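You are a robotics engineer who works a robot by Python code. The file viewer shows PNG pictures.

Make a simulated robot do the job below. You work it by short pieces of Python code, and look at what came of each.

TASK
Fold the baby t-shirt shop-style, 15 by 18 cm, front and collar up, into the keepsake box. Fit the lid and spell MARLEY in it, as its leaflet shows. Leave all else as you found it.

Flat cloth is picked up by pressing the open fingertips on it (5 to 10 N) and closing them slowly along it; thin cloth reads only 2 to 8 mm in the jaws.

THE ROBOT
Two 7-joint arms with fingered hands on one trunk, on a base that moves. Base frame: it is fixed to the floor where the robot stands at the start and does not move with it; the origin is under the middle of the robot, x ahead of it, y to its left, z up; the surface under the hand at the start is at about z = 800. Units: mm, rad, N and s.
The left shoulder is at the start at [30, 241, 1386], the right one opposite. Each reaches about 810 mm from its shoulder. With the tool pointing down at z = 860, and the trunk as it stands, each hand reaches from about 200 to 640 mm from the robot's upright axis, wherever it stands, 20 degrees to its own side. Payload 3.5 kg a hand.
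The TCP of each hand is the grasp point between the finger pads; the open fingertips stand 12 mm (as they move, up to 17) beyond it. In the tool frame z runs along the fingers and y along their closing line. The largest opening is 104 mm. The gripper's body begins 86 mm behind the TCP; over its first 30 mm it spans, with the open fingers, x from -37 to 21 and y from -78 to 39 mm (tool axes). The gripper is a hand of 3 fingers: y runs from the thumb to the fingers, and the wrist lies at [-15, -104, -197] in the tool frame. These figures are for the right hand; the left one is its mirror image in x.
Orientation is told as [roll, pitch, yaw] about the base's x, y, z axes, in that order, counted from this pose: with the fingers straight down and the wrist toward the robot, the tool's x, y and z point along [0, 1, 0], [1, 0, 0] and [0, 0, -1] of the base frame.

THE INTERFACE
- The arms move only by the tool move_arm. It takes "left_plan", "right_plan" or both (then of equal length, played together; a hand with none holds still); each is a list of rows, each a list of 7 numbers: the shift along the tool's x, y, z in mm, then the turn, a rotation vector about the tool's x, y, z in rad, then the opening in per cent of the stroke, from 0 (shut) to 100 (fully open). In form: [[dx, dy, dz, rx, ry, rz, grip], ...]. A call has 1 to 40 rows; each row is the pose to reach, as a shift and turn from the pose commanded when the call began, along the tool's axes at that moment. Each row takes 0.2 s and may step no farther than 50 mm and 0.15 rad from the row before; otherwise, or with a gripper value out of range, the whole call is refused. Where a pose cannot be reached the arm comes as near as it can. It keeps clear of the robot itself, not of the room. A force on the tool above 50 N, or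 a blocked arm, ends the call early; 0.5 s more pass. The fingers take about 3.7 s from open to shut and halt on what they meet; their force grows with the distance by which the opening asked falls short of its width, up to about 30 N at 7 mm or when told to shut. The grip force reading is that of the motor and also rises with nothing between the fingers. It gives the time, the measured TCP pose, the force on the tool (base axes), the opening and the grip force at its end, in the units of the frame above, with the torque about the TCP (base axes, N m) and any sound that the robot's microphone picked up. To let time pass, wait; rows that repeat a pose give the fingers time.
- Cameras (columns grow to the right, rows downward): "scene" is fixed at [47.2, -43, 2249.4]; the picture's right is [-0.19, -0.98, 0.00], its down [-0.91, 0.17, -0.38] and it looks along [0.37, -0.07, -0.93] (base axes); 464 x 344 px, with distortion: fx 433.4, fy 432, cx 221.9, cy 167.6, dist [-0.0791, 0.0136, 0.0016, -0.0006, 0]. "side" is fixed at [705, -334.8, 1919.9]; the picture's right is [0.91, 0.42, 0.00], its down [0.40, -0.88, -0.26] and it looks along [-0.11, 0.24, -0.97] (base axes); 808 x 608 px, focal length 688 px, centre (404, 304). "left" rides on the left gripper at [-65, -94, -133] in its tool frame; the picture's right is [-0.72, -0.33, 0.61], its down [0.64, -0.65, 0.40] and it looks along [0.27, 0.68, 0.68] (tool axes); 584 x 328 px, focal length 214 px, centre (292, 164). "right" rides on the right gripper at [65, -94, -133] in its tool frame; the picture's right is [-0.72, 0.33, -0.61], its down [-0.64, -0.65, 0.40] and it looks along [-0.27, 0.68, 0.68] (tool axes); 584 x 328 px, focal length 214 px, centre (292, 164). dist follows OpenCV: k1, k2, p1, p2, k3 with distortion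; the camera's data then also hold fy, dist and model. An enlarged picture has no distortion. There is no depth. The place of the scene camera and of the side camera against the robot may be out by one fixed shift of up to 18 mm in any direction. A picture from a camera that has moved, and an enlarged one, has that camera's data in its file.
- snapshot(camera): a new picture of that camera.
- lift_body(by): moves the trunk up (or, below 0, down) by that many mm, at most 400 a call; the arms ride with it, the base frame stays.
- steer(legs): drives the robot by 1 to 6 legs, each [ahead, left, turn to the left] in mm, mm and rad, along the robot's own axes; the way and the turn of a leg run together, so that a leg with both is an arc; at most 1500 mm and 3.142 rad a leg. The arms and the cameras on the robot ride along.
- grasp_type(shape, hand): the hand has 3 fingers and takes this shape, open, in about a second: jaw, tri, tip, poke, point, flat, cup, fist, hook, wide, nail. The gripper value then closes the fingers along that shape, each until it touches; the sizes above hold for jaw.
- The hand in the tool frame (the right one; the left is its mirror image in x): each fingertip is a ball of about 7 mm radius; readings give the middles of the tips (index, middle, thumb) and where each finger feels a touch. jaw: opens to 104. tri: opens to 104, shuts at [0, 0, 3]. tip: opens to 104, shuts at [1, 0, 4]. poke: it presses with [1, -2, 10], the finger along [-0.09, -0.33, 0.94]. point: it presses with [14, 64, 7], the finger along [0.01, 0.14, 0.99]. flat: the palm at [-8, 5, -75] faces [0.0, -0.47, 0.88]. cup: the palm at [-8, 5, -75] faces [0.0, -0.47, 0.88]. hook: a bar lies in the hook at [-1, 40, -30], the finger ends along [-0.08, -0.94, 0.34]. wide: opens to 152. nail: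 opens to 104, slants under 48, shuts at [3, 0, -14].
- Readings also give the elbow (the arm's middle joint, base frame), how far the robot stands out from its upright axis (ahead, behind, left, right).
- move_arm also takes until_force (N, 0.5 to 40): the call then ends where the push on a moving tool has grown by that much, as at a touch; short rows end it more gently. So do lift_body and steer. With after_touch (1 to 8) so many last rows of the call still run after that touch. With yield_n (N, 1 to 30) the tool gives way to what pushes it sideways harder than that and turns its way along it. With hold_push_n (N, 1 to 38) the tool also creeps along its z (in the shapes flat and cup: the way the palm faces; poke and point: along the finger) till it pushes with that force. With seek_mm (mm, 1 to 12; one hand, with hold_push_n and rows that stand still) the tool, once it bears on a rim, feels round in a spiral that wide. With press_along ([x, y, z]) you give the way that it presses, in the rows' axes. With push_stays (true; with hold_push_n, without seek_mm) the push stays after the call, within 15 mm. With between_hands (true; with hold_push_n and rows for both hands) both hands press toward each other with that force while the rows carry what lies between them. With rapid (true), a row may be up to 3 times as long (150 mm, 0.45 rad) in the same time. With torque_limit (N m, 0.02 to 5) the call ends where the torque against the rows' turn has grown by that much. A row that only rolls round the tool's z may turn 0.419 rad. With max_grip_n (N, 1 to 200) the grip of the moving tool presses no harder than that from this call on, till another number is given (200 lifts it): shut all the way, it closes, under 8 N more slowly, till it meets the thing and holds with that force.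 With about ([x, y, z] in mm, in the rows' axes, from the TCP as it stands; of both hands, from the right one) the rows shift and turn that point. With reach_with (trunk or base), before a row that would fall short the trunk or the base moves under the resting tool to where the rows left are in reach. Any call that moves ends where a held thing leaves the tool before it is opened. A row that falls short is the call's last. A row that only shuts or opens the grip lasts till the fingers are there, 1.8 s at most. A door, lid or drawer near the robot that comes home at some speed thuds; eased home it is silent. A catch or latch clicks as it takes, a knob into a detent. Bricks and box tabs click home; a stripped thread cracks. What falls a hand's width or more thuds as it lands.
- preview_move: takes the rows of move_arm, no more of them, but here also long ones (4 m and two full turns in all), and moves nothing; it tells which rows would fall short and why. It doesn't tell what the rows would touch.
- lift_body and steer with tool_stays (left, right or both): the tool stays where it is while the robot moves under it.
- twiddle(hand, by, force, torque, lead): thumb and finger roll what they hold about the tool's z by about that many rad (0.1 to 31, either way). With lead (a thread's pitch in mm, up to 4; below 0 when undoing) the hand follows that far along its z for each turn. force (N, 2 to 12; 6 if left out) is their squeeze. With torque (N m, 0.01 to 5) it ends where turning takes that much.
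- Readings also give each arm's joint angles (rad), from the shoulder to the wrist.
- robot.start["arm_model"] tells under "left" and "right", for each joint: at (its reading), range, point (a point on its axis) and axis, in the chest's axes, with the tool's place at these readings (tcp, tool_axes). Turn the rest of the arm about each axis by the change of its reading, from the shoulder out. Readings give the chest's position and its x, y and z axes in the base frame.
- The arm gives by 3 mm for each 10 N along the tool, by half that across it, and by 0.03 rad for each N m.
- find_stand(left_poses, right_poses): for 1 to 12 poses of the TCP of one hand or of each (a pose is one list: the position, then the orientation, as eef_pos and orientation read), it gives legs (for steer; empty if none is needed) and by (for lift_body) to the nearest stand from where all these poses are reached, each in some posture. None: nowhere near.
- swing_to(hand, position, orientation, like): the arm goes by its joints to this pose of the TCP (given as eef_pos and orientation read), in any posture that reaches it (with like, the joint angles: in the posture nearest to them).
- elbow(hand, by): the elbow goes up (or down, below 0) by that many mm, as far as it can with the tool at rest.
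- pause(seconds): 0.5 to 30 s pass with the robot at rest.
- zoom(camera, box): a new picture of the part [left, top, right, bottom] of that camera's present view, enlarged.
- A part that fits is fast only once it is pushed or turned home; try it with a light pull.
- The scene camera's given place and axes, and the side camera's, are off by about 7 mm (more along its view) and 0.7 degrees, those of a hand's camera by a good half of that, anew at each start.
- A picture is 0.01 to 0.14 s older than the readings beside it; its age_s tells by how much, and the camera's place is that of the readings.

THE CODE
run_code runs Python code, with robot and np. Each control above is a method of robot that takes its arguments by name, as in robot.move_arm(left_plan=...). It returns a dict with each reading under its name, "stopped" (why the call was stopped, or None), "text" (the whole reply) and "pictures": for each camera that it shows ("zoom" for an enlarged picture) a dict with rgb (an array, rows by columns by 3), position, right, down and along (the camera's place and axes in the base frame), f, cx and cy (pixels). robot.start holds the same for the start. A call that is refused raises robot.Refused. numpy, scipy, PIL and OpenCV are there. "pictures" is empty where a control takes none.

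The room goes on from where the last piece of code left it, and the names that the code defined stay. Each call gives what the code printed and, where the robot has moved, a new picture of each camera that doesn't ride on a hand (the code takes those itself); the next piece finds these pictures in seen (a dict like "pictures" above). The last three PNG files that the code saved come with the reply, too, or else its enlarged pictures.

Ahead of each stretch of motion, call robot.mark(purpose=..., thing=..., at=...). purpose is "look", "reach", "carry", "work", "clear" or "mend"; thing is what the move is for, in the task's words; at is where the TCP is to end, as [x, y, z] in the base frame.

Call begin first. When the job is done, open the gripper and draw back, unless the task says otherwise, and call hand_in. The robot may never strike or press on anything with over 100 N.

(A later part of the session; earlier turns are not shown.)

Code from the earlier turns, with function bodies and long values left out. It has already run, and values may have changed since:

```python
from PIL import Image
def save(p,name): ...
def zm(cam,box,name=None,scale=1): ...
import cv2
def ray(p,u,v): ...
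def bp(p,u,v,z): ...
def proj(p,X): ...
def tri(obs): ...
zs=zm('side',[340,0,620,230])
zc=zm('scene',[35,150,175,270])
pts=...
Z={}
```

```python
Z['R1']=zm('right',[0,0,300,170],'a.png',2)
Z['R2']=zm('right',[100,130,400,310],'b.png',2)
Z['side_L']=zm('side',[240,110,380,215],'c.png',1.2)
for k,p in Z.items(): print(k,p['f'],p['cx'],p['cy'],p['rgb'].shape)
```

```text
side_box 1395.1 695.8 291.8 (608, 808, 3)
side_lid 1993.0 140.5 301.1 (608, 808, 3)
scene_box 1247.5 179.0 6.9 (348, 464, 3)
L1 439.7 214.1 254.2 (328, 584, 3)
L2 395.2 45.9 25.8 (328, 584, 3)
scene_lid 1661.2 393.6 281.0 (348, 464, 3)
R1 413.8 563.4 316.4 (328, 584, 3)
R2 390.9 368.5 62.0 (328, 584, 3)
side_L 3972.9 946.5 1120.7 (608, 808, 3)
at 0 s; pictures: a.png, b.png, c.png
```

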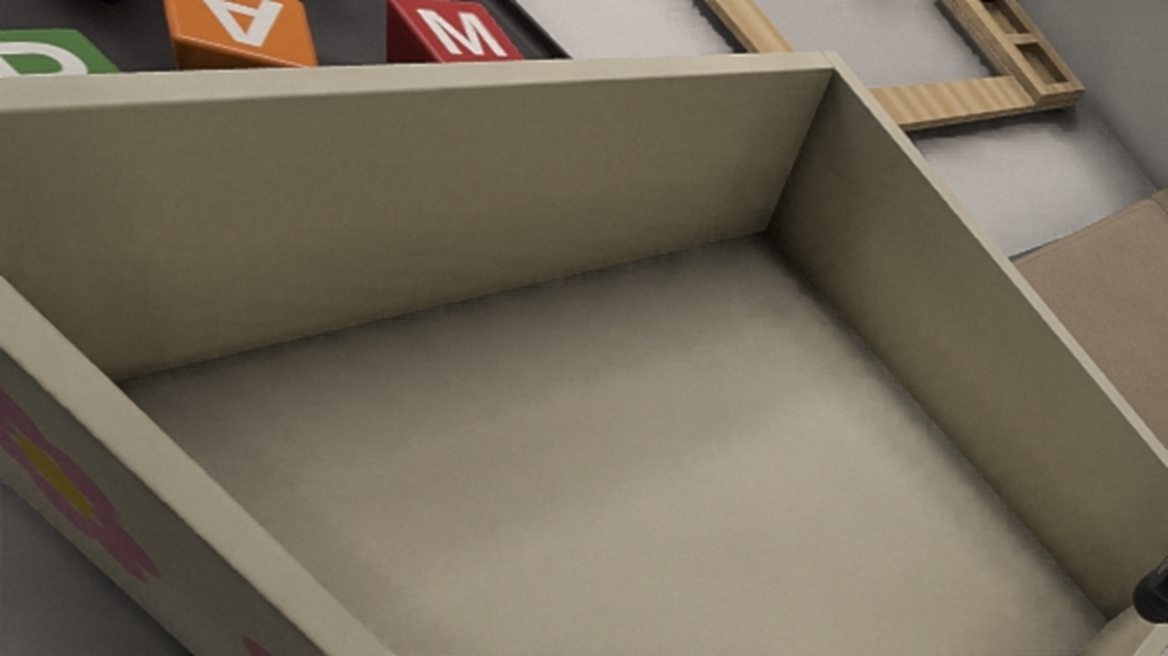

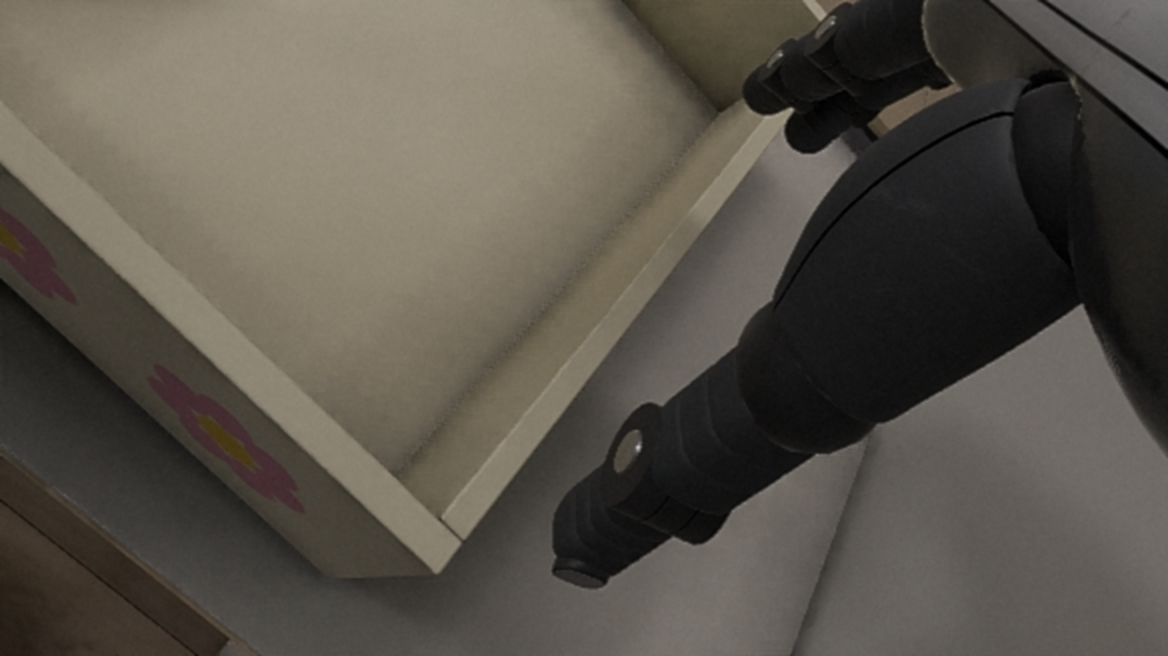

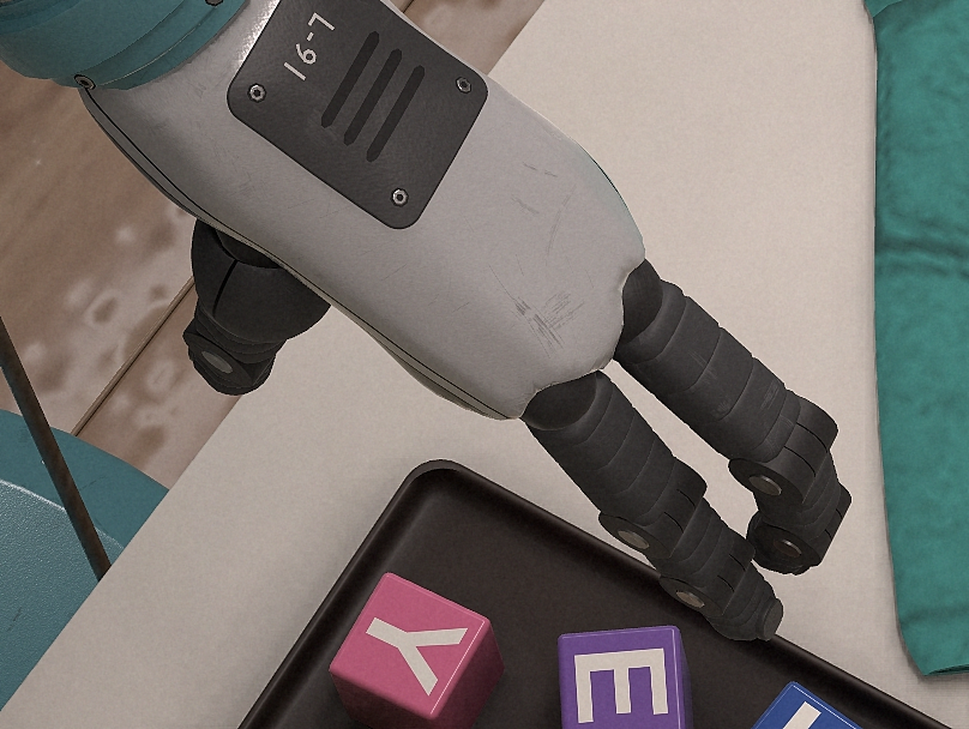

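```python
from scipy.optimize import least_squares
from scipy.spatial.transform import Rotation as Rot
R0=np.array([[0,1,0],[1,0,0],[0,0,-1]],float).T
def Rtool(o): return Rot.from_euler('xyz',o).as_matrix()@R0
S=robot.start
Z['zs']=zs;Z['zc']=zc
camof={'side_box':'side','side_lid':'side','side_L':'side','zs':'side','scene_box':'scene','scene_lid':'scene','zc':'scene','L1':'left','L2':'left','R1':'right','R2':'right'}
scl={'side_box':1.5,'side_lid':1.5,'side_L':1.2,'zs':1.5,'scene_box':2.5,'scene_lid':2.5,'zc':2.5,'L1':2,'L2':2,'R1':2,'R2':2}
OB=[]
def ob(pic,**k):
    for n,uv in k.items(): OB.append((Z[pic],camof[pic],n,np.array(uv,float)/scl[pic]))
ob('side_box',bNL=(502,191),bFL=(896,464),bFR=(588,877),biFL=(877,466),bbFR=(620,887),bbFL=(908,503),M=(850,300),R=(675,212),A=(772,235),Y=(727,133),E=(818,148),L=(894,182),lNR=(1041,525),slvR_low=(1099,122))
ob('scene_box',bFL=(431,127),bFR=(969,124),bNL=(433,680),biFL=(448,141),bbNL=(433,715),M=(288,337),R=(311,569),lNR=(371,52))
ob('L1',bFL=(826,316),biFL=(856,315),lNR=(749,355),lNL=(360,603),lFR=(575,93),lFL=(302,325),knob=(453,316),Li=(401,479),Lm=(352,527))
ob('L2',M=(435.5,185),A=(493,333),R=(634,473),Y=(483,543),E=(366,412),L=(298,304),slvR_low=(116,274))
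ob('R1',bFL=(835,52),biFL=(833,68),lFR=(1084,90),M=(463,32))
ob('R2',bNR=(439,573),bbNR=(328,577),Ri=(766,93),Rm=(808,131))
ob('scene_lid',lFL=(241,140),lFR=(880,135),lNR=(884,750),lNL=(209,757),knob=(549,411),hemR=(127,588))
ob('side_lid',lNL=(568,66),lNR=(206,577),knob=(680,481),hemR=(768,98))
for k,(a,b) in pts.items():
    ob('zs',**{k:a}); ob('zc',**{k:b})
known={}
for h,c in (('left','L'),('right','R')):
    Rt=Rtool(S[h+'_orientation'])
    for n,t in zip('imt',S[h+'_fingertips']): known[c+n]=np.array(S[h+'_eef_pos'])+Rt@np.array(t)
def camR(p): return np.array([p['right'],p['down'],p['along']],float).T
def corr(p,c):
    # c: 3 shift (camera axes), 3 rot (camera axes)
    q=dict(p); Rc=camR(p); q['position']=np.array(p['position'])+Rc@c[:3]
    Rn=Rc@Rot.from_rotvec(c[3:]).as_matrix(); q['right'],q['down'],q['along']=Rn.T
    return q
cams=['scene','side','left','right']
def solve(OB,extra=None,verbose=True):
    names=sorted({o[2] for o in OB}-set(known))
    X0=[]
    for n in names:
        o=[(p,*uv) for p,c,m,uv in OB if m==n]
        X0.append(tri(o)[0] if len({tuple(np.round(q[0]['position'])) for q in o})>1 else bp(*o[0],830))
    def unpack(x):
        C={c:x[6*i:6*i+6]*np.array([1,1,1,.001,.001,.001]) for i,c in enumerate(cams)}
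        P=dict(zip(names,x[27:].reshape(-1,3)));P.update(known);return C,x[24:27],P
    def res(x,rep=False):
        C,sh,P=unpack(x);r=[]
        for p,c,n,uv in OB:
            q=corr(p,C[c]); e=proj(q,P[n])-uv
            if rep and np.linalg.norm(e)>1.5: print(c,n,e)
            r+=list(e/(1.0 if n not in known else 2.0))
        for c in cams:
            if c in('scene','side'):
                Rc=camR(S['pictures'][c]); r+=list((C[c][:3]-Rc.T@sh)/np.array([4,4,7]))+list(C[c][3:]/0.008)
            else: r+=list(C[c][:3]/2.5)+list(C[c][3:]/0.005)
        r+=list(sh/8)
        r+=extra(P)
        return np.array(r)
    s=least_squares(res,np.r_[np.zeros(27),np.ravel(X0)],loss='soft_l1')
    res(s.x,verbose)
    return unpack(s.x)
def extra(P):
    r=[]
    for g in (['bNL','bFL','bFR','biFL','bNR'],['bbFR','bbFL','bbNL','bbNR'],['lNR','lNL'],['lFR','lFL'],list('MARLEY')):
        z=np.array([P[n][2] for n in g]); r+=list((z-z.mean())/0.3)
    zt=P['bbFR'][2]
    r+=[(P[n][2]-zt-3)/2 for n in pts]
    for a in('FR','FL','NL','NR'): r+=list((P['b'+a][:2]-P['bb'+a][:2])/0.3)
    for a,b,c in (('bNL','bFL','bFR'),('bFL','bFR','bNR'),('bFR','bNR','bNL'),('lNL','lFL','lFR'),('lFL','lFR','lNR'),('lFR','lNR','lNL')):
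        u=(P[a]-P[b])[:2];v=(P[c]-P[b])[:2]; r.append(u@v/np.linalg.norm(u)/0.4)
    r.append((zt-800)/10)
    return r
C,sh,P=solve(OB,extra)
for c in cams: print(c,C[c][:3],np.degrees(C[c][3:])*10)
print(sh)
for n in P: print(n,P[n])
```

```text
side bbFR [ 2.3 -0.1]
side M [0.  1.5]
left lNL [-0.2  2.2]
scene [1.7 4.8 2.7] [-3.7 -0.1 -2.2]
side [-0.5  3.7 12.2] [-1.1 -0.1  1.1]
left [-2.3 -0.2  5.8] [-0.7 -1.   0.1]
right [ 0.1  2.  -5.1] [0.6 1.6 1.1]
[-1.2 -1.2 -6.9]
A [400.5 -31.3 834.1]
E [401.   24.7 834.1]
L [448.4  25.2 834.2]
M [456.5 -48.  834.2]
R [346.7 -40.4 834.1]
Y [350.   12.3 834.1]
bFL [ 527.8 -129.6  889.6]
bFR [ 482.6 -374.6  889.6]
bNL [278.1 -83.6 889.6]
bNR [ 232.9 -328.5  889.7]
bbFL [ 527.8 -129.5  801.2]
bbFR [ 482.5 -374.6  801.2]
bbNL [278.  -83.5 801.2]
bbNR [ 232.9 -328.4  801.2]
biFL [ 519.5 -135.2  889.6]
hemL [713.5 424.7 804.3]
hemR [719.2 156.6 805.2]
knob [745.9 -12.2 839.3]
lFL [893.3  89.2 821.3]
lFR [ 850.2 -156.5  821.3]
lNL [642.7 133.2 812.3]
lNR [ 599.5 -112.6  812.2]
neckL [360.3 329.3 803.8]
neckR [361.7 237.1 803.1]
pitL [511.  423.2 803.3]
pitR [515.  151.2 803.4]
shL [395.  399.7 804.8]
shR [398.8 169.7 804.7]
slvL_low [524.4 459.1 805.8]
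slvL_top [451.1 503.2 803.5]
slvR_low [531.  115.9 805.5]
slvR_top [458.6  68.6 803.8]
Li [ 468.   -12.9 1022.2]
Lm [ 468.1    4.4 1021. ]
Lt [ 350.8   -7.  1023.4]
Ri [ 357.8 -326.4  944.4]
Rm [ 359.7 -343.1  943.5]
Rt [ 240.5 -333.   945.7]
at 0 s; pictures: none, as the robot has not moved
```

```python
def fix(p,cam): return corr(p,C[cam])
def shot(cam,box=None):
    if box is None: p=robot.snapshot(camera=cam)['pictures'][cam]
    else: p=robot.zoom(camera=cam,box=[float(b) for b in box])['pictures']['zoom']
    return fix(p,cam)
def projN(p,X):
    X=np.asarray(X,float)-np.array(p['position']); zc=X@np.array(p['along'])
    x=(X@np.array(p['right']))/zc; y=(X@np.array(p['down']))/zc
    if p.get('dist') is not None:
        k1,k2,p1,p2,k3=p['dist']; r2=x*x+y*y; g=1+k1*r2+k2*r2*r2+k3*r2**3
        x,y=x*g+2*p1*x*y+p2*(r2+2*x*x),y*g+p1*(r2+2*y*y)+2*p2*x*y
    u=p['cx']+p['f']*x; v=p['cy']+p.get('fy',p['f'])*y
    u=np.where(zc>1,u,-1e4)
    return np.stack([u,v],-1)
def zoomat(cam,pts3,pad=4):
    p=shot(cam); uv=projN(p,np.array(pts3,float)); H,W=p['rgb'].shape[:2]
    b=[max(0,uv[:,0].min()-pad),max(0,uv[:,1].min()-pad),min(W,uv[:,0].max()+pad),min(H,uv[:,1].max()+pad)]
    return shot(cam,b)
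def ortho(p,x0,x1,y0,y1,z,s=2,grid=50,name=None):
    xs=x1-(np.arange(int((x1-x0)*s))+.5)/s; ys=y1-(np.arange(int((y1-y0)*s))+.5)/s
    X,Y=np.meshgrid(xs,ys,indexing='ij'); uv=projN(p,np.stack([X,Y,np.full_like(X,z)],-1))-0.5
    im=cv2.remap(p['rgb'].astype(np.uint8),uv[...,0].astype(np.float32),uv[...,1].astype(np.float32),cv2.INTER_CUBIC)
    raw=im.copy()
    if grid:
        ov=im.copy()
        for x in range(int(np.ceil(x0/grid))*grid,int(x1)+1,grid):
            r=int((x1-x)*s); cv2.line(ov,(0,r),(im.shape[1],r),(255,255,0),1)
        for y in range(int(np.ceil(y0/grid))*grid,int(y1)+1,grid):
            c=int((y1-y)*s); cv2.line(ov,(c,0),(c,im.shape[0]),(255,255,0),1)
        im=cv2.addWeighted(im,.7,ov,.3,0)
        for x in range(int(np.ceil(x0/grid))*grid,int(x1)+1,grid): cv2.putText(im,str(x),(2,int((x1-x)*s)-2),0,.4,(255,0,0),1)
        for y in range(int(np.ceil(y0/grid))*grid,int(y1)+1,grid): cv2.putText(im,str(y),(int((y1-y)*s)+2,12),0,.4,(255,0,0),1)
    if name: Image.fromarray(im).save(name)
    return raw
def top(cam,x0,x1,y0,y1,z,s=2,grid=50,name='a.png'):
    p=zoomat(cam,[[x,y,z] for x in(x0,x1) for y in(y0,y1)])
    return ortho(p,x0,x1,y0,y1,z,s,grid,name)
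top('scene',100,1100,-650,750,801,0.85,100,'a.png')
p1=shot('scene',[0,200,340,344]); Image.fromarray(p1['rgb']).resize((1160,870),Image.LANCZOS).save('b.png')
ps=shot('scene'); pd=shot('side')
print('shelf R',tri([(ps,280,85),(pd,426,526)]))
print('shelf L',tri([(ps,137,90),(pd,623,220)]))
print('leaf top L',tri([(ps,119,3),(pd,794,125)]))
```

```text
shelf R (array([ 743.2, -362.2, 1088.8]), [0.700481644899635, 0.7004816448995119])
shelf L (array([ 818.3,   83.9, 1077.5]), [3.7520368172856897, 3.7520368172856777])
leaf top L (array([ 876.3,   65.1, 1393.5]), [0.1790876370516927, 0.17908763705180514])
at 0 s; pictures: a.png, b.png
```

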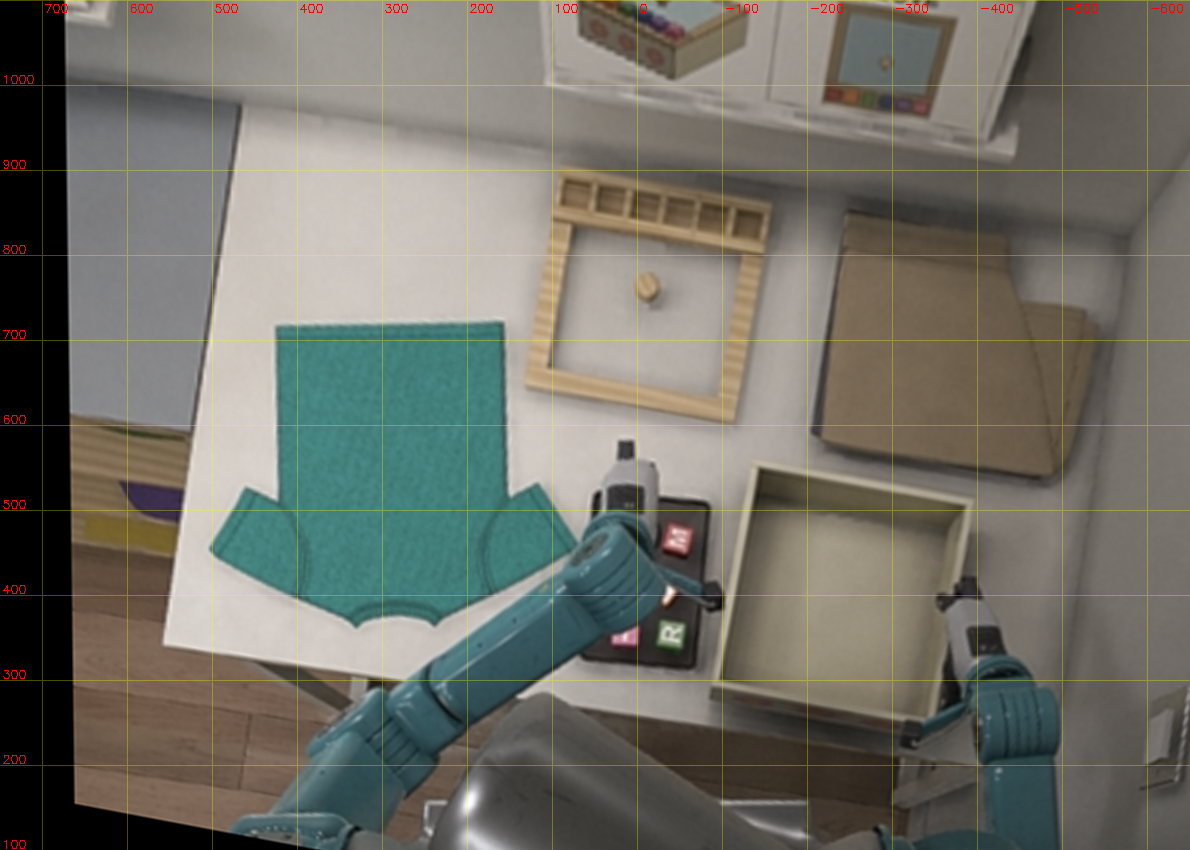

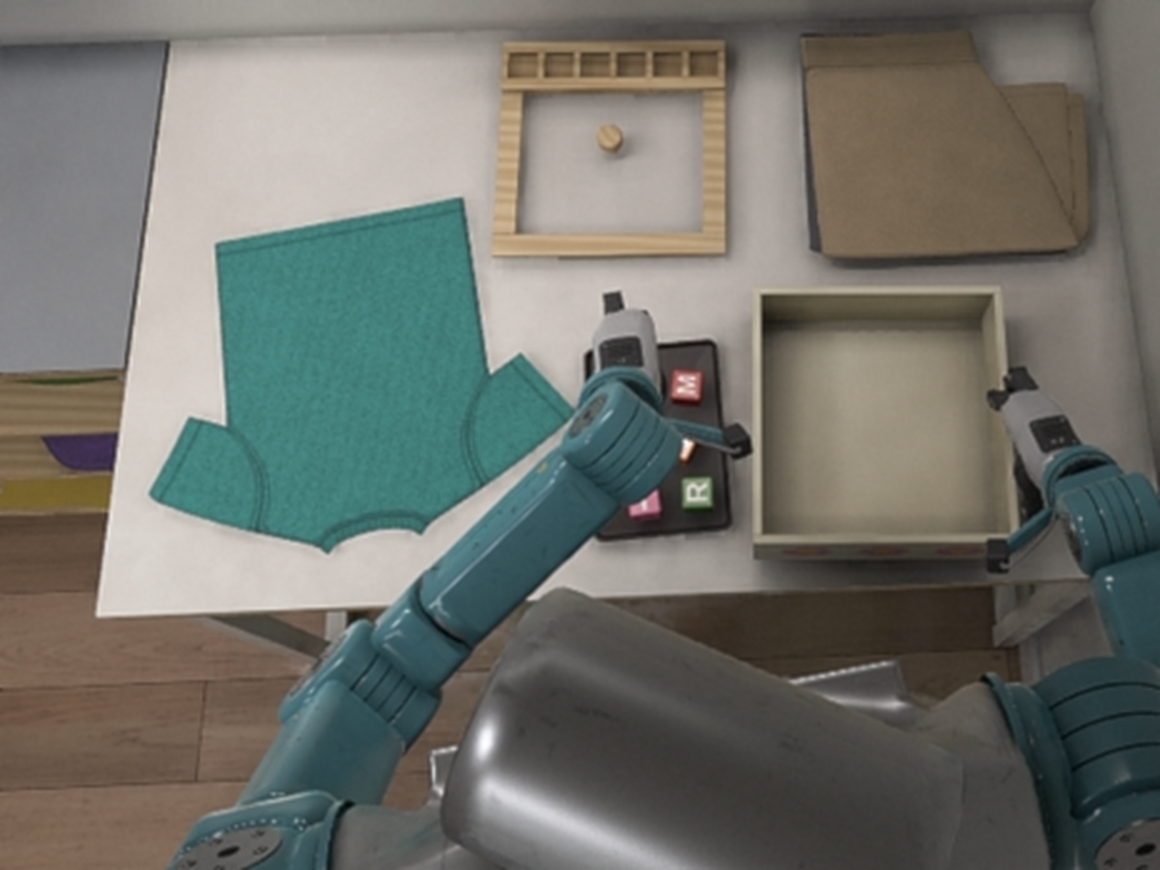

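```python
AM=S['arm_model']
def rotm(a,t):
    a=np.asarray(a,float); K=np.array([[0,-a[2],a[1]],[a[2],0,-a[0]],[-a[1],a[0],0]]); return np.eye(3)+np.sin(t)*K+(1-np.cos(t))*K@K
def fk(h,q,full=False):
    m=AM[h]; R=np.eye(3); t=np.zeros(3); Ps=[];As=[]
    for i in range(7):
        a=np.array(m['axis'][i]);a=a/np.linalg.norm(a); p=np.array(m['point'][i])
        Ps.append(R@p+t);As.append(R@a)
        Ri=rotm(a,q[i]-m['at'][i]); t=R@(p-Ri@p)+t; R=R@Ri
    Rt=R@np.array(m['tool_axes']).T; pos=R@np.array(m['tcp'])+t
    return (pos,Rt,np.array(Ps),np.array(As)) if full else (pos,Rt)
def chest(st): return np.array(st['chest position']),np.array(st['chest axes']).T
def ik(h,pos,R,ch,q0,it=80,mid=0.02):
    cp,cR=ch; p=cR.T@(np.array(pos)-cp); Rg=cR.T@R; q=np.array(q0,float); lo,hi=np.array(AM[h]['range']).T
    for k in range(it):
        x,Rt,Ps,As=fk(h,q,True)
        e=np.r_[(p-x)/300,Rot.from_matrix(Rg@Rt.T).as_rotvec()]
        J=np.vstack([np.cross(As,x-Ps).T/300,As.T])
        Ji=J.T@np.linalg.inv(J@J.T+1e-3*np.eye(6))
        g=-(1/np.maximum(hi-q,.02)**2-1/np.maximum(q-lo,.02)**2)*mid*(k<it-10)
        dq=Ji@e+(np.eye(7)-Ji@J)@np.clip(g,-.05,.05)
        q=np.clip(q+np.clip(dq,-.25,.25),lo+.02,hi-.02)
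    x,Rt,Ps,As=fk(h,q,True)
    return q,np.linalg.norm(p-x),np.linalg.norm(Rot.from_matrix(Rg@Rt.T).as_rotvec()),(cR@Ps.T).T+cp,float(np.min(np.minimum(hi-q,q-lo)))
for h in('left','right'):
    x,R=fk(h,S[h+'_joint angles']); cp,cR=chest(S); print(cR@x+cp,S[h+'_eef_pos'])
d=np.radians
print(robot.find_stand(left_poses=[[455,490,812,0,0,d(-76)],[455,230,825,0,0,d(-76)],[705,170,812,0,0,d(-45)],[705,255,825,0,0,d(-45)]],
 right_poses=[[700,410,812,0,0,d(45)],[700,320,825,0,0,d(45)],[460,85,812,0,0,d(76)],[460,345,825,0,0,d(76)]]))
for uv in [(210,617),(335,660),(335,612)]:
    print([bp(p1,uv[0]/2.5,uv[1]/2.5,z) for z in (0,400,760)])
pl=shot('side',[60,0,420,330]); Image.fromarray(pl['rgb']).resize((1212,912),Image.LANCZOS).save('a.png')
for uv in [(120,255),(160,320),(225,172)]: print(bp(pd,*uv,150),bp(pd,*uv,250))
```

```text
[ 409.9   -7.  1025.5] [409.8, -6.6, 1025.0]
[ 300.5 -332.5  947.6] [300.0, -332.4, 947.5]
{'stopped': None, 'text': 'legs: None\nby: None', 'legs': None, 'by': None, 'pictures': {}}
[array([474.5, 721.9,   0. ]), array([397.7, 585.5, 400. ]), array([328.6, 462.6, 760. ])]
[array([376.2, 540.2,   0. ]), array([317. , 436.1, 400. ]), array([263.6, 342.5, 760. ])]
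[array([446.8, 534.8,   0. ]), array([375. , 431.7, 400. ]), array([310.3, 338.9, 760. ])]
[-247.1 -101.4  150. ] [-192.9 -114.7  250. ]
[ -58.6 -213.2  150. ] [ -15.2 -220.2  250. ]
[-107.   231.9  150. ] [-60.8 199.6 250. ]
at 0 s; pictures: scene, side, a.png
```

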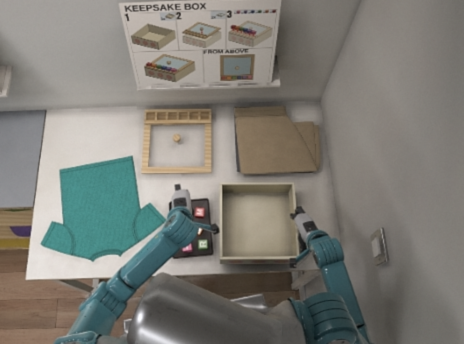

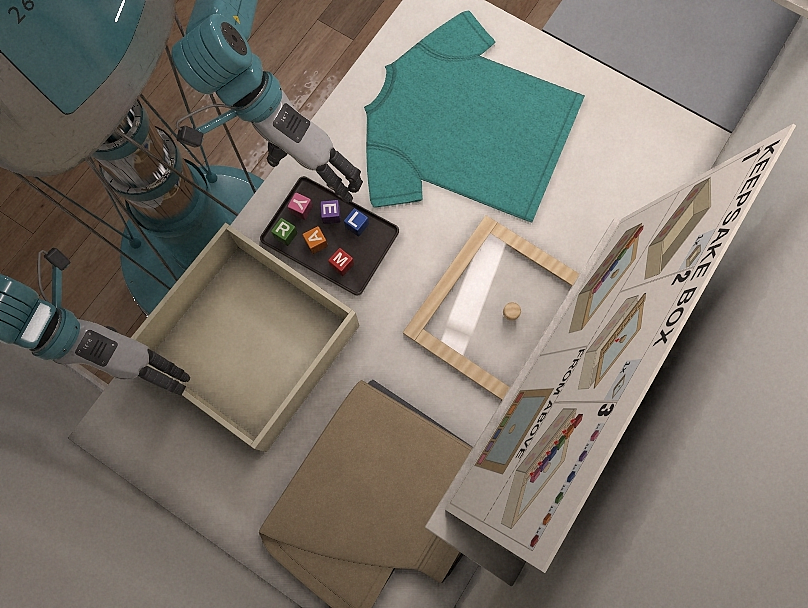

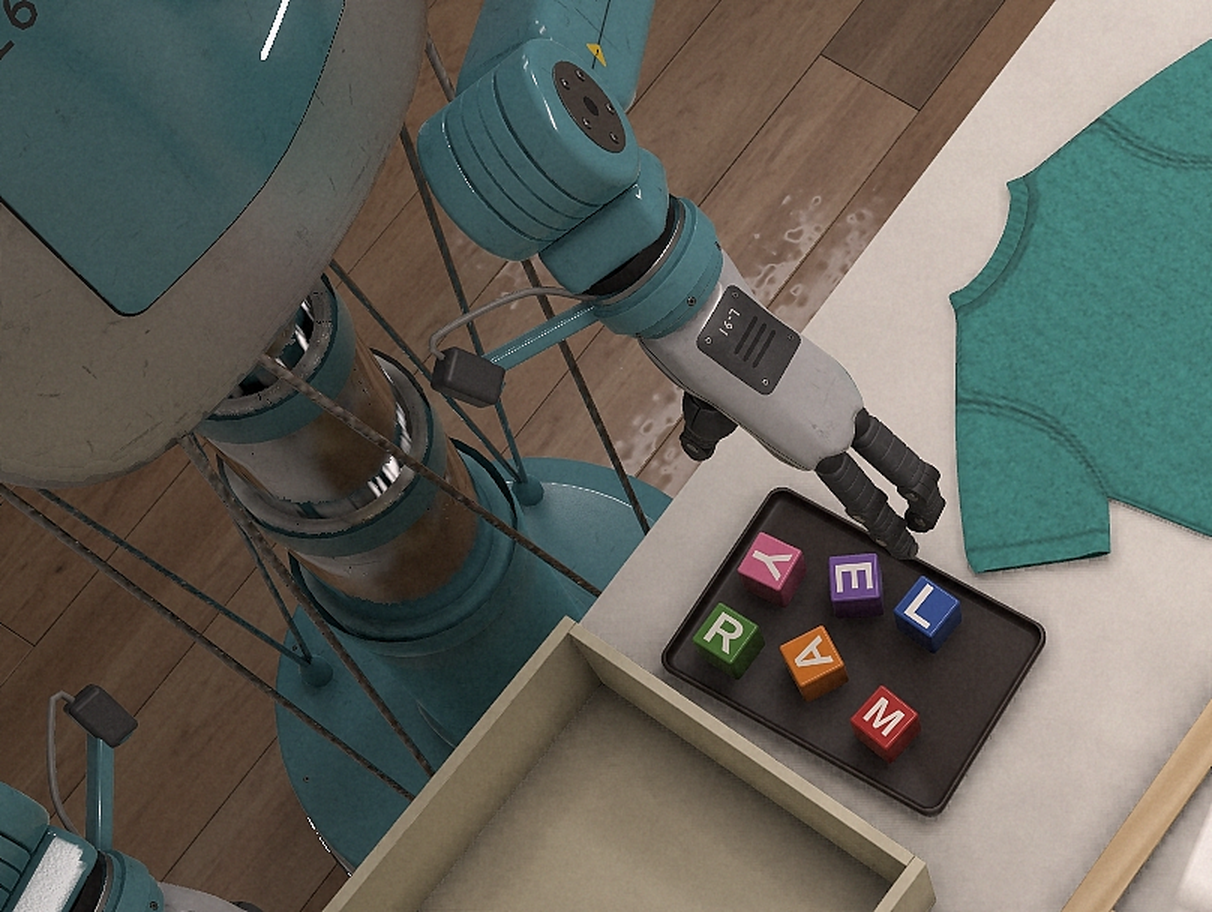

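```python
for uv in [(30,175),(75,165),(113,137),(150,95),(172,40),(178,0)]:
    o,dd=ray(pd,*uv)
    print(uv,[ (z,np.round(bp(pd,*uv,z)[:2])) for z in (900,1000,1100,1200,1300)])
def chest_at(x,y,hd,dz):
    Rz=Rot.from_euler('z',hd).as_matrix(); cp,cR=chest(S)
    return np.array([x,y,dz])+Rz@cp, Rz@cR
Q0={'left':np.array([0.6,0.6,-0.5,1.2,0,-1.0,0.3]),'right':np.array([0.6,0.6,0.5,1.2,0,-1.0,-0.3])}
def Ryt(yaw,tilt=0,axis=(1,0,0)):
    return Rot.from_rotvec(np.array(axis,float)*d(tilt)).as_matrix()@Rtool([0,0,d(yaw)])
def test(ch,h,poses,q=None):
    q=Q0[h] if q is None else q
    for p,R in poses:
        q,e,er,Ps,m=ik(h,p,R,ch,q)
        print(h,np.array(p),'err %.0f %.2f margin %.2f'%(e,er,m),'q',np.round(q,2).tolist(),'elb',Ps[3].round(),'wr',Ps[5].round())
for st in [(70,380,0,-220),(70,290,d(15),-220)]:
    print(st);ch=chest_at(*st)
    test(ch,'left',[([455,480,812],Ryt(-76)),([455,360,930],Ryt(-76,15)),([455,240,825],Ryt(-76,30))])
    test(ch,'right',[([700,410,812],Ryt(55)),([700,320,825],Ryt(55,30))])
```

```text
(30, 175) [(900, array([ -41., -145.])), (1000, array([  33., -164.])), (1100, array([ 107., -183.])), (1200, array([ 181., -202.])), (1300, array([ 255., -220.]))]
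(75, 165) [(900, array([  15., -100.])), (1000, array([  84., -123.])), (1100, array([ 152., -147.])), (1200, array([ 220., -170.])), (1300, array([ 289., -193.]))]
(113, 137) [(900, array([ 45., -31.])), (1000, array([110., -62.])), (1100, array([176., -92.])), (1200, array([ 241., -122.])), (1300, array([ 307., -152.]))]
(150, 95) [(900, array([60., 60.])), (1000, array([124.,  21.])), (1100, array([188., -18.])), (1200, array([252., -58.])), (1300, array([316., -97.]))]
(172, 40) [(900, array([ 41., 167.])), (1000, array([107., 117.])), (1100, array([173.,  67.])), (1200, array([239.,  17.])), (1300, array([305., -33.]))]
(178, 0) [(900, array([ 11., 240.])), (1000, array([ 80., 183.])), (1100, array([149., 126.])), (1200, array([218.,  69.])), (1300, array([287.,  12.]))]
(70, 380, 0, -220)
left [455 480 812] err 0 0.00 margin 0.59 q [0.78, 0.75, -1.07, 1.92, 1.22, -1.04, -0.38] elb [ 274.  807. 1002.] wr [ 444.  585. 1009.]
left [455 360 930] err 0 0.00 margin 0.70 q [1.5, 0.31, -1.52, 1.81, 1.36, -1.23, 0.17] elb [ 395.  686. 1140.] wr [ 444.  410. 1148.]
left [455 240 825] err 0 0.00 margin 0.08 q [1.29, -0.32, -1.6, 1.04, 1.15, -1.35, 0.03] elb [ 364.  498. 1081.] wr [ 444.  232. 1048.]
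right [700 410 812] err 148 0.32 margin 0.02 q [1.45, -0.38, -0.46, 0.06, 0.99, -0.71, -0.97] elb [ 376.  264. 1150.] wr [ 633.  363. 1099.]
right [700 320 825] err 434 1.95 margin 0.02 q [1.41, -0.26, -0.11, 0.1, -0.88, 1.27, -2.98] elb [ 391.  220. 1141.] wr [ 656.  292. 1089.]
(70, 290, np.float64(0.2617993877991494), -220)
left [455 480 812] err 0 0.00 margin 0.88 q [0.94, 0.61, -1.15, 1.63, 1.48, -1.12, -0.79] elb [ 205.  731. 1014.] wr [ 444.  585. 1009.]
left [455 360 930] err 0 0.00 margin 0.66 q [1.49, 0.26, -1.51, 1.71, 1.48, -1.23, -0.17] elb [ 311.  656. 1136.] wr [ 444.  410. 1148.]
left [455 240 825] err 0 0.00 margin 0.09 q [1.29, -0.31, -1.63, 1.15, 1.18, -1.34, -0.13] elb [ 323.  483. 1080.] wr [ 444.  232. 1048.]
right [700 410 812] err 0 0.00 margin 0.35 q [1.09, -0.05, -0.61, 0.56, 0.75, -0.95, -0.43] elb [ 418.  167. 1040.] wr [ 652.  316. 1009.]
right [700 320 825] err 0 0.00 margin 0.77 q [0.8, 0.37, -0.57, 0.95, 1.57, -0.81, -0.79] elb [396.  31. 978.] wr [652. 140. 949.]
at 0 s; pictures: none, as the robot has not moved
```

```python
def ik2(h,pos,R,ch,q0,w=0.02):
    cp,cR=ch; p=cR.T@(np.array(pos,float)-cp); Rg=cR.T@R; lo,hi=np.array(AM[h]['range']).T; q0=np.clip(q0,lo+.04,hi-.04)
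    def f(q):
        x,Rt=fk(h,q); m=np.minimum(hi-q,q-lo)
        return np.r_[(p-x)/10,Rot.from_matrix(Rg@Rt.T).as_rotvec()*20,w*(q-q0),0.5*np.maximum(0,0.4-m)]
    q=least_squares(f,q0,bounds=(lo+.03,hi-.03),max_nfev=60).x
    x,Rt,Ps,As=fk(h,q,True)
    return q,np.linalg.norm(p-x),np.linalg.norm(Rot.from_matrix(Rg@Rt.T).as_rotvec()),(cR@Ps.T).T+cp,float(np.min(np.minimum(hi-q,q-lo)))
ik=ik2
for st in [(115,290,0,-260)]:
    print(st);ch=chest_at(*st)
    test(ch,'left',[([455,480,812],Ryt(-76)),([455,360,930],Ryt(-70,10)),([455,240,825],Ryt(-60,20))])
    test(ch,'right',[([700,410,812],Ryt(45)),([700,410,812],Ryt(60)),([700,320,825],Ryt(45,30))])
    test(ch,'right',[([460,90,812],Ryt(76)),([460,210,930],Ryt(70,-10)),([460,330,825],Ryt(60,-20))])
    test(ch,'left',[([705,170,812],Ryt(-45)),([705,170,812],Ryt(-60)),([705,255,825],Ryt(-45,-30))])
    test(ch,'left',[([385,345,812],Ryt(-45)),([540,345,960],Ryt(-45)),([700,350,830],Ryt(-45)),([700,350,830],Ryt(-45,20,(0,1,0)))])
```

```text
(115, 290, 0, -260)
left [455 480 812] err 0 0.00 margin 0.36 q [0.26, 0.74, -0.3, 2.16, 1.25, -1.48, -0.6] elb [225. 727. 910.] wr [ 444.  585. 1009.]
left [455 360 930] err 0 0.00 margin 0.28 q [1.11, 0.57, -0.97, 2.23, 1.24, -1.61, 0.21] elb [ 388.  672. 1014.] wr [ 434.  427. 1142.]
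left [455 240 825] err 0 0.00 margin 0.40 q [1.12, 0.12, -1.4, 1.88, 0.81, -1.61, 0.52] elb [416. 539. 990.] wr [ 416.  265. 1044.]
right [700 410 812] err 0 0.00 margin 0.15 q [1.34, -0.25, -1.49, 0.51, 1.33, -0.78, -0.02] elb [ 421.  153. 1056.] wr [ 637.  325. 1009.]
right [700 410 812] err 4 0.02 margin 0.04 q [1.37, -0.36, -1.57, 0.22, 1.82, -0.8, -0.64] elb [ 411.  182. 1065.] wr [ 653.  309. 1009.]
right [700 320 825] err 26 0.13 margin 0.03 q [1.26, -0.14, -1.06, 0.06, 2.15, -0.94, -1.08] elb [ 429.  115. 1042.] wr [689. 144. 945.]
right [460  90 812] err 0 0.00 margin 0.38 q [0.22, 0.62, -0.18, 2.13, 1.21, -1.61, -0.68] elb [ 221. -123.  889.] wr [ 449.  -15. 1009.]
right [460 210 930] err 0 0.00 margin 0.28 q [1.09, 0.59, -0.94, 2.23, 1.25, -1.61, 0.18] elb [ 383.  -99. 1013.] wr [ 438.  142. 1142.]
right [460 330 825] err 0 0.00 margin 0.40 q [1.11, 0.15, -1.38, 1.9, 0.81, -1.61, 0.49] elb [414.  31. 988.] wr [ 421.  305. 1044.]
left [705 170 812] err 0 0.00 margin 0.10 q [1.35, -0.3, -1.51, 0.4, 1.41, -0.76, -0.1] elb [ 416.  413. 1060.] wr [ 642.  255. 1009.]
left [705 170 812] err 6 0.03 margin 0.04 q [1.37, -0.36, -1.6, 0.21, 1.85, -0.79, -0.65] elb [ 410.  398. 1065.] wr [ 654.  272. 1008.]
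left [705 255 825] err 24 0.12 margin 0.03 q [1.27, -0.14, -1.26, 0.06, 2.34, -0.92, -1.08] elb [ 427.  460. 1039.] wr [689. 430. 946.]
left [385 345 812] err 6 0.02 margin 0.03 q [0.29, 0.46, -0.84, 2.48, 0.39, -1.62, 0.36] elb [236. 645. 861.] wr [ 330.  426. 1008.]
left [540 345 960] err 0 0.00 margin 0.40 q [1.07, 0.47, -0.83, 2.06, 1.0, -1.61, 0.44] elb [ 396.  649. 1003.] wr [ 477.  430. 1157.]
left [700 350 830] err 0 0.00 margin 0.68 q [1.05, 0.27, -0.91, 1.2, 0.96, -1.14, -0.12] elb [408. 590. 988.] wr [ 637.  435. 1027.]
left [700 350 830] err 0 0.00 margin 0.40 q [1.3, -0.0, -0.86, 0.45, 1.19, -1.31, -0.41] elb [ 439.  508. 1055.] wr [ 708.  435. 1037.]
at 0 s; pictures: none, as the robot has not moved
```

```python
for st in [(120,340,d(10),-240),(120,350,d(6),-240)]:
    print(st);ch=chest_at(*st)
    test(ch,'left',[([462,470,815],Ryt(-76)),([462,360,920],Ryt(-72,8)),([464,250,825],Ryt(-68,15))])
    test(ch,'right',[([690,400,815],Ryt(72)),([690,360,850],Ryt(72,18)),([690,330,825],Ryt(72,35))])
```

```text
(120, 340, np.float64(0.17453292519943295), -240)
left [462 470 815] err 0 0.00 margin 0.54 q [0.55, 0.49, -0.7, 1.97, 1.12, -1.45, -0.56] elb [240. 732. 918.] wr [ 451.  575. 1012.]
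left [462 360 920] err 0 0.00 margin 0.40 q [1.02, 0.21, -1.03, 1.98, 1.08, -1.61, 0.02] elb [357. 665. 995.] wr [ 444.  436. 1130.]
left [464 250 825] err 0 0.00 margin 0.31 q [1.22, -0.1, -1.55, 1.58, 0.98, -1.27, 0.3] elb [ 390.  573. 1037.] wr [ 439.  298. 1042.]
right [690 400 815] err 0 0.00 margin 0.43 q [0.9, 0.03, -0.48, 1.03, 0.79, -1.31, -0.69] elb [434. 155. 971.] wr [ 672.  296. 1012.]
right [690 360 850] err 0 0.00 margin 0.55 q [0.76, 0.15, -0.25, 1.22, 1.06, -1.32, -0.82] elb [415. 110. 942.] wr [ 672.  200. 1005.]
right [690 330 825] err 0 0.00 margin 0.55 q [0.65, 0.15, -0.04, 1.07, 1.33, -1.3, -1.15] elb [394.  99. 921.] wr [672. 132. 927.]
(120, 350, np.float64(0.10471975511965978), -240)
left [462 470 815] err 0 0.00 margin 0.47 q [0.49, 0.53, -0.66, 2.04, 1.09, -1.43, -0.5] elb [250. 744. 916.] wr [ 451.  575. 1012.]
left [462 360 920] err 0 0.00 margin 0.40 q [1.02, 0.26, -1.03, 2.03, 1.06, -1.61, 0.09] elb [376. 671. 996.] wr [ 444.  436. 1130.]
left [464 250 825] err 0 0.00 margin 0.34 q [1.21, -0.06, -1.54, 1.61, 0.96, -1.29, 0.35] elb [ 406.  576. 1035.] wr [ 439.  298. 1042.]
right [690 400 815] err 0 0.00 margin 0.39 q [0.97, -0.01, -0.57, 0.91, 0.87, -1.25, -0.73] elb [429. 159. 988.] wr [ 672.  296. 1012.]
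right [690 360 850] err 0 0.00 margin 0.53 q [0.83, 0.13, -0.36, 1.11, 1.13, -1.28, -0.86] elb [412. 110. 957.] wr [ 672.  200. 1005.]
right [690 330 825] err 0 0.00 margin 0.54 q [0.74, 0.14, -0.14, 0.94, 1.4, -1.28, -1.21] elb [394. 100. 938.] wr [672. 132. 927.]
at 0 s; pictures: none, as the robot has not moved
```

```python
from scipy.interpolate import PchipInterpolator, CubicSpline
from scipy.spatial.transform import RotationSpline, Slerp
ST=dict(S); GR={'left':100.,'right':100.}
def upd(r):
    ST.update({k:v for k,v in r.items() if k!='pictures'}); return r
def show(hs=('left','right')):
    print('t',ST['clock'],'stopped',ST['stopped'],'base',ST['robot x, y, heading'],'chest',ST['chest position'])
    for h in hs:
        print(' ',h,'pos',ST[h+'_eef_pos'],'ori',np.degrees(ST[h+'_orientation']),'F',ST[h+'_contact_force'],'gap',ST[h+'_finger_gap'],'gf',ST[h+'_grasp_force'],'\n     tips',ST[h+'_fingertips'],'elb',ST[h+'_elbow'],'q',np.round(ST[h+'_joint angles'],2).tolist())
def pose(h): return np.array(ST[h+'_eef_pos'],float),Rtool(ST[h+'_orientation'])
def tips(h):
    p,R=pose(h); return np.array([p+R@np.array(t) for t in ST[h+'_fingertips']])
def torows(h,seq):
    p0,Rr=pose(h)
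    return [[*map(float,Rr.T@(np.array(p,float)-p0)),*map(float,Rot.from_matrix(Rr.T@R).as_rotvec()),float(np.clip(g,0,100))] for p,R,g in seq]
def curve(h,wps,knots=None):
    p0,Rr=pose(h); Pn=np.array([p0]+[w[0] for w in wps],float); Rs=Rot.from_matrix([Rr]+[w[1] for w in wps]); G=[GR[h]]+[w[2] for w in wps]
    if knots is None:
        seg=[max(np.linalg.norm(Pn[i+1]-Pn[i]),250*(Rs[i].inv()*Rs[i+1]).magnitude(),1) for i in range(len(wps))]
        knots=np.r_[0,np.cumsum(seg)]/np.sum(seg)
    fp=PchipInterpolator(knots,Pn); fr=Slerp(knots,Rs); fg=PchipInterpolator(knots,G)
    return lambda s:(fp(s),fr(float(np.clip(s,0,1))).as_matrix(),float(fg(s)))
def ease(t): return 0.35*t+0.65*(0.5-0.5*np.cos(np.pi*t))
def plan(L=None,R=None,n=None,step=40,rstep=0.13,knots=None,hold=0):
    cs={h:curve(h,w,knots) for h,w in(('left',L),('right',R)) if w}
    for N in range(n or 1,41):
        seqs={h:[c(ease(i/N)) for i in range(N+1)] for h,c in cs.items()}
        ok=all(np.linalg.norm(s[i+1][0]-s[i][0])<=step and Rot.from_matrix(s[i][1].T@s[i+1][1]).magnitude()<=rstep for s in seqs.values() for i in range(N))
        if ok: break
    return {h+'_plan':torows(h,s[1:]+[s[-1]]*hold) for h,s in seqs.items()}
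def run(pl,**k):
    r=upd(robot.move_arm(**pl,**k))
    for h in('left','right'):
        if h+'_plan' in pl: GR[h]=pl[h+'_plan'][-1][6]
    return r
def prev(pl): print({k:len(v) for k,v in pl.items()},robot.preview_move(**pl)['text'])
def leg_to(x,y,hd):
    bx,by,bh=ST['robot x, y, heading']; th=hd-bh
    v=Rot.from_euler('z',-bh-th/2).apply([x-bx,y-by,0])/np.sinc(th/2/np.pi)
    return [float(v[0]),float(v[1]),float(th)]
robot.mark(purpose='reach',thing='baby t-shirt',at=[462,480,840])
r=upd(robot.steer(legs=[leg_to(120,325,d(8))])); print(r['text'])
```

```text
clock: 2.6
left_eef_pos: [526.5, 367.5, 1024.9]
left_orientation: [0.0, 0.0, 0.134]
left_contact_force: [-0.1, -0.9, 0.5]
left_wrist_torque: [0.12, 0.01, 0.08]
left_finger_gap: 103.5
left_grasp_force: 0.0
left_shape: jaw
left_fingertips: [[-6.2, 58.2, 2.8], [11.1, 58.3, 4.0], [-0.5, -59.0, 1.6]]
left_joint angles: [0.466, 0.052, -0.939, 1.85, -0.138, -1.681, 0.916]
left_elbow: [260.0, 573.0, 1120.0]
right_eef_pos: [461.5, 29.9, 947.5]
right_orientation: [-0.002, 0.0, 0.136]
right_contact_force: [0.1, 0.4, 0.4]
right_wrist_torque: [-0.06, 0.04, -0.01]
right_finger_gap: 103.5
right_grasp_force: 0.0
right_shape: jaw
right_fingertips: [[5.9, 57.8, 3.1], [-10.8, 59.7, 4.0], [-0.5, -59.5, 1.8]]
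right_joint angles: [-0.497, 0.403, 0.183, 2.213, 0.372, -1.059, 0.115]
right_elbow: [85.0, -53.0, 1134.0]
trunk travel left (down, up): [-481.0, 273.0]
robot x, y, heading: [120.5, 319.6, 0.134]
stands out: [490.0, 240.0, 310.0, 430.0]
chest position: [129.7, 320.4, 1386.9]
chest axes: [[0.9905, 0.1346, -0.0284], [-0.1346, 0.9909, -0.0005], [0.0281, 0.0043, 0.9996]]
at 3 s; pictures: scene, side
```

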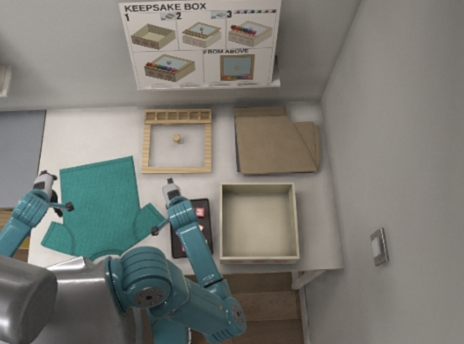

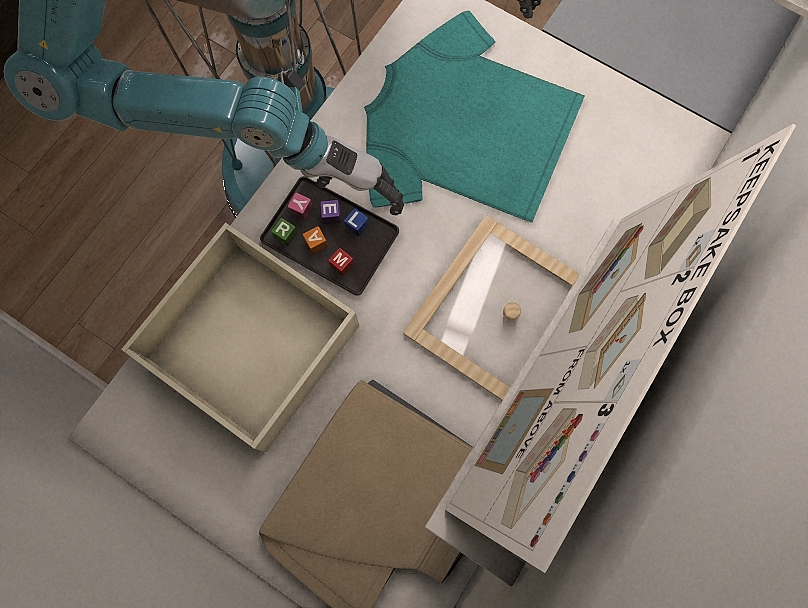

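```python
def raw(cam,box=None):
    if box is None: return robot.snapshot(camera=cam)['pictures'][cam]
    return robot.zoom(camera=cam,box=[float(b) for b in box])['pictures']['zoom']
def view(p,name,scale=2,marks=None):
    im=np.array(Image.fromarray(p['rgb'].astype(np.uint8)).resize((int(p['rgb'].shape[1]*scale),int(p['rgb'].shape[0]*scale)),Image.LANCZOS))
    if marks:
        for n,X in marks.items():
            u,v=projN(p,np.array(X,float))*scale
            if 0<=u<im.shape[1] and 0<=v<im.shape[0]:
                cv2.circle(im,(int(round(u)),int(round(v))),4,(255,0,0),1); cv2.putText(im,n,(int(u)+6,int(v)-6),0,.4,(255,255,0),1)
    Image.fromarray(im).save(name)
Z['L3']=raw('left');Z['R3']=raw('right')
view(fix(Z['L3'],'left'),'a.png',2,P); view(fix(Z['R3'],'right'),'b.png',2,P)
```

```text
at 3 s; pictures: a.png, b.png
```

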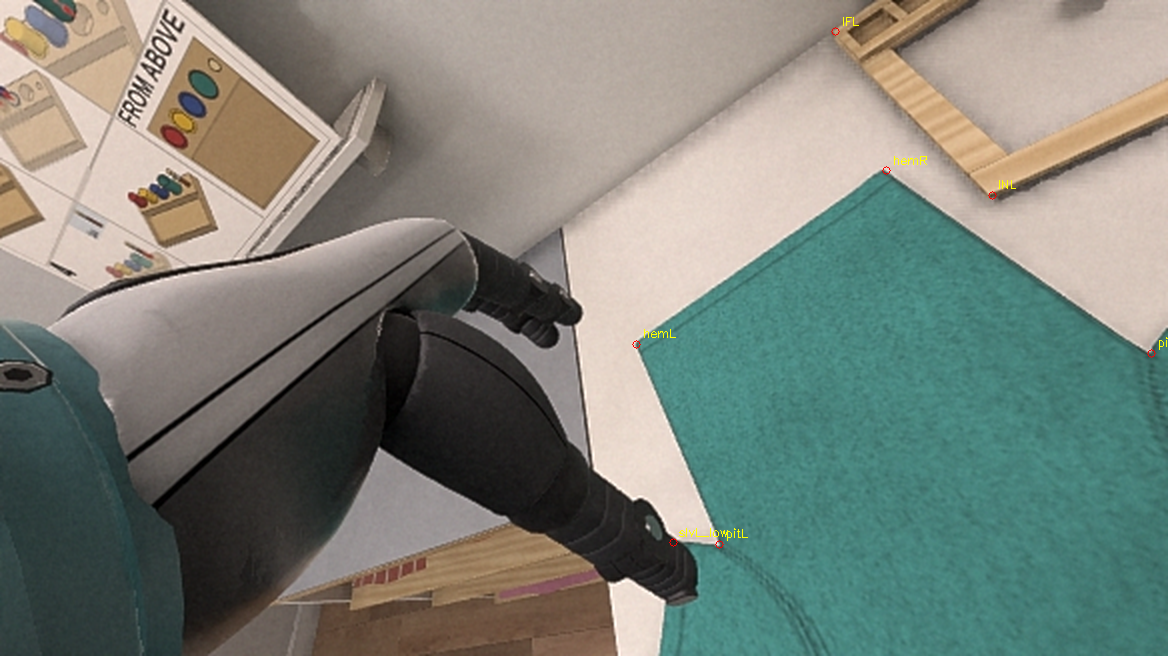

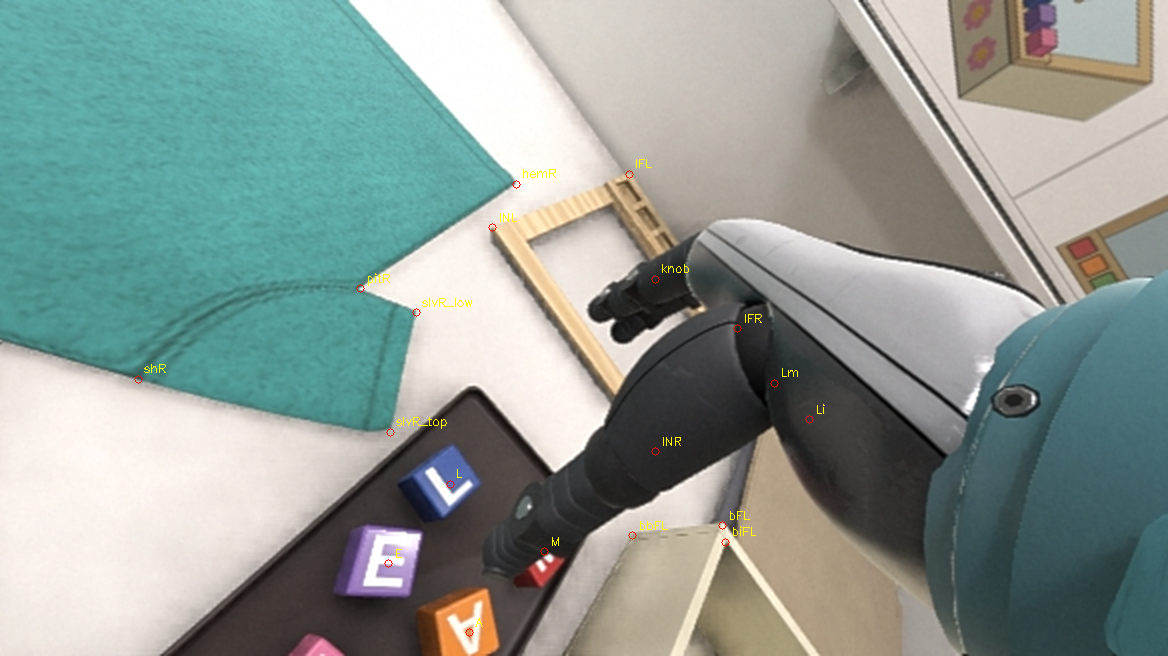

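```python
def dirv(yaw): return np.array([np.cos(d(yaw)),np.sin(d(yaw)),0])
gL=np.array([460.8,471,0]); gR=np.array([694,430.5,0])-22.5*dirv(76)
print(gR)
up=lambda p,z: np.array([p[0],p[1],z],float)
pl=plan(L=[(up(gL,1050),Ryt(-78),35)],R=[(up(gR,1050),Ryt(76),29)])
prev(pl)
```

```text
[688.6 408.7   0. ]
{'left_plan': 16, 'right_plan': 16} every row is in reach
left fingertips at the last pose, as now bent (base frame): [[467.0, 412.0, 1047.0], [484.0, 415.0, 1046.0], [448.0, 528.0, 1048.0]]
right fingertips at the last pose, as now bent (base frame): [[697.0, 466.0, 1047.0], [713.0, 463.0, 1046.0], [674.0, 351.0, 1048.0]]
at 3 s; pictures: scene, side
```

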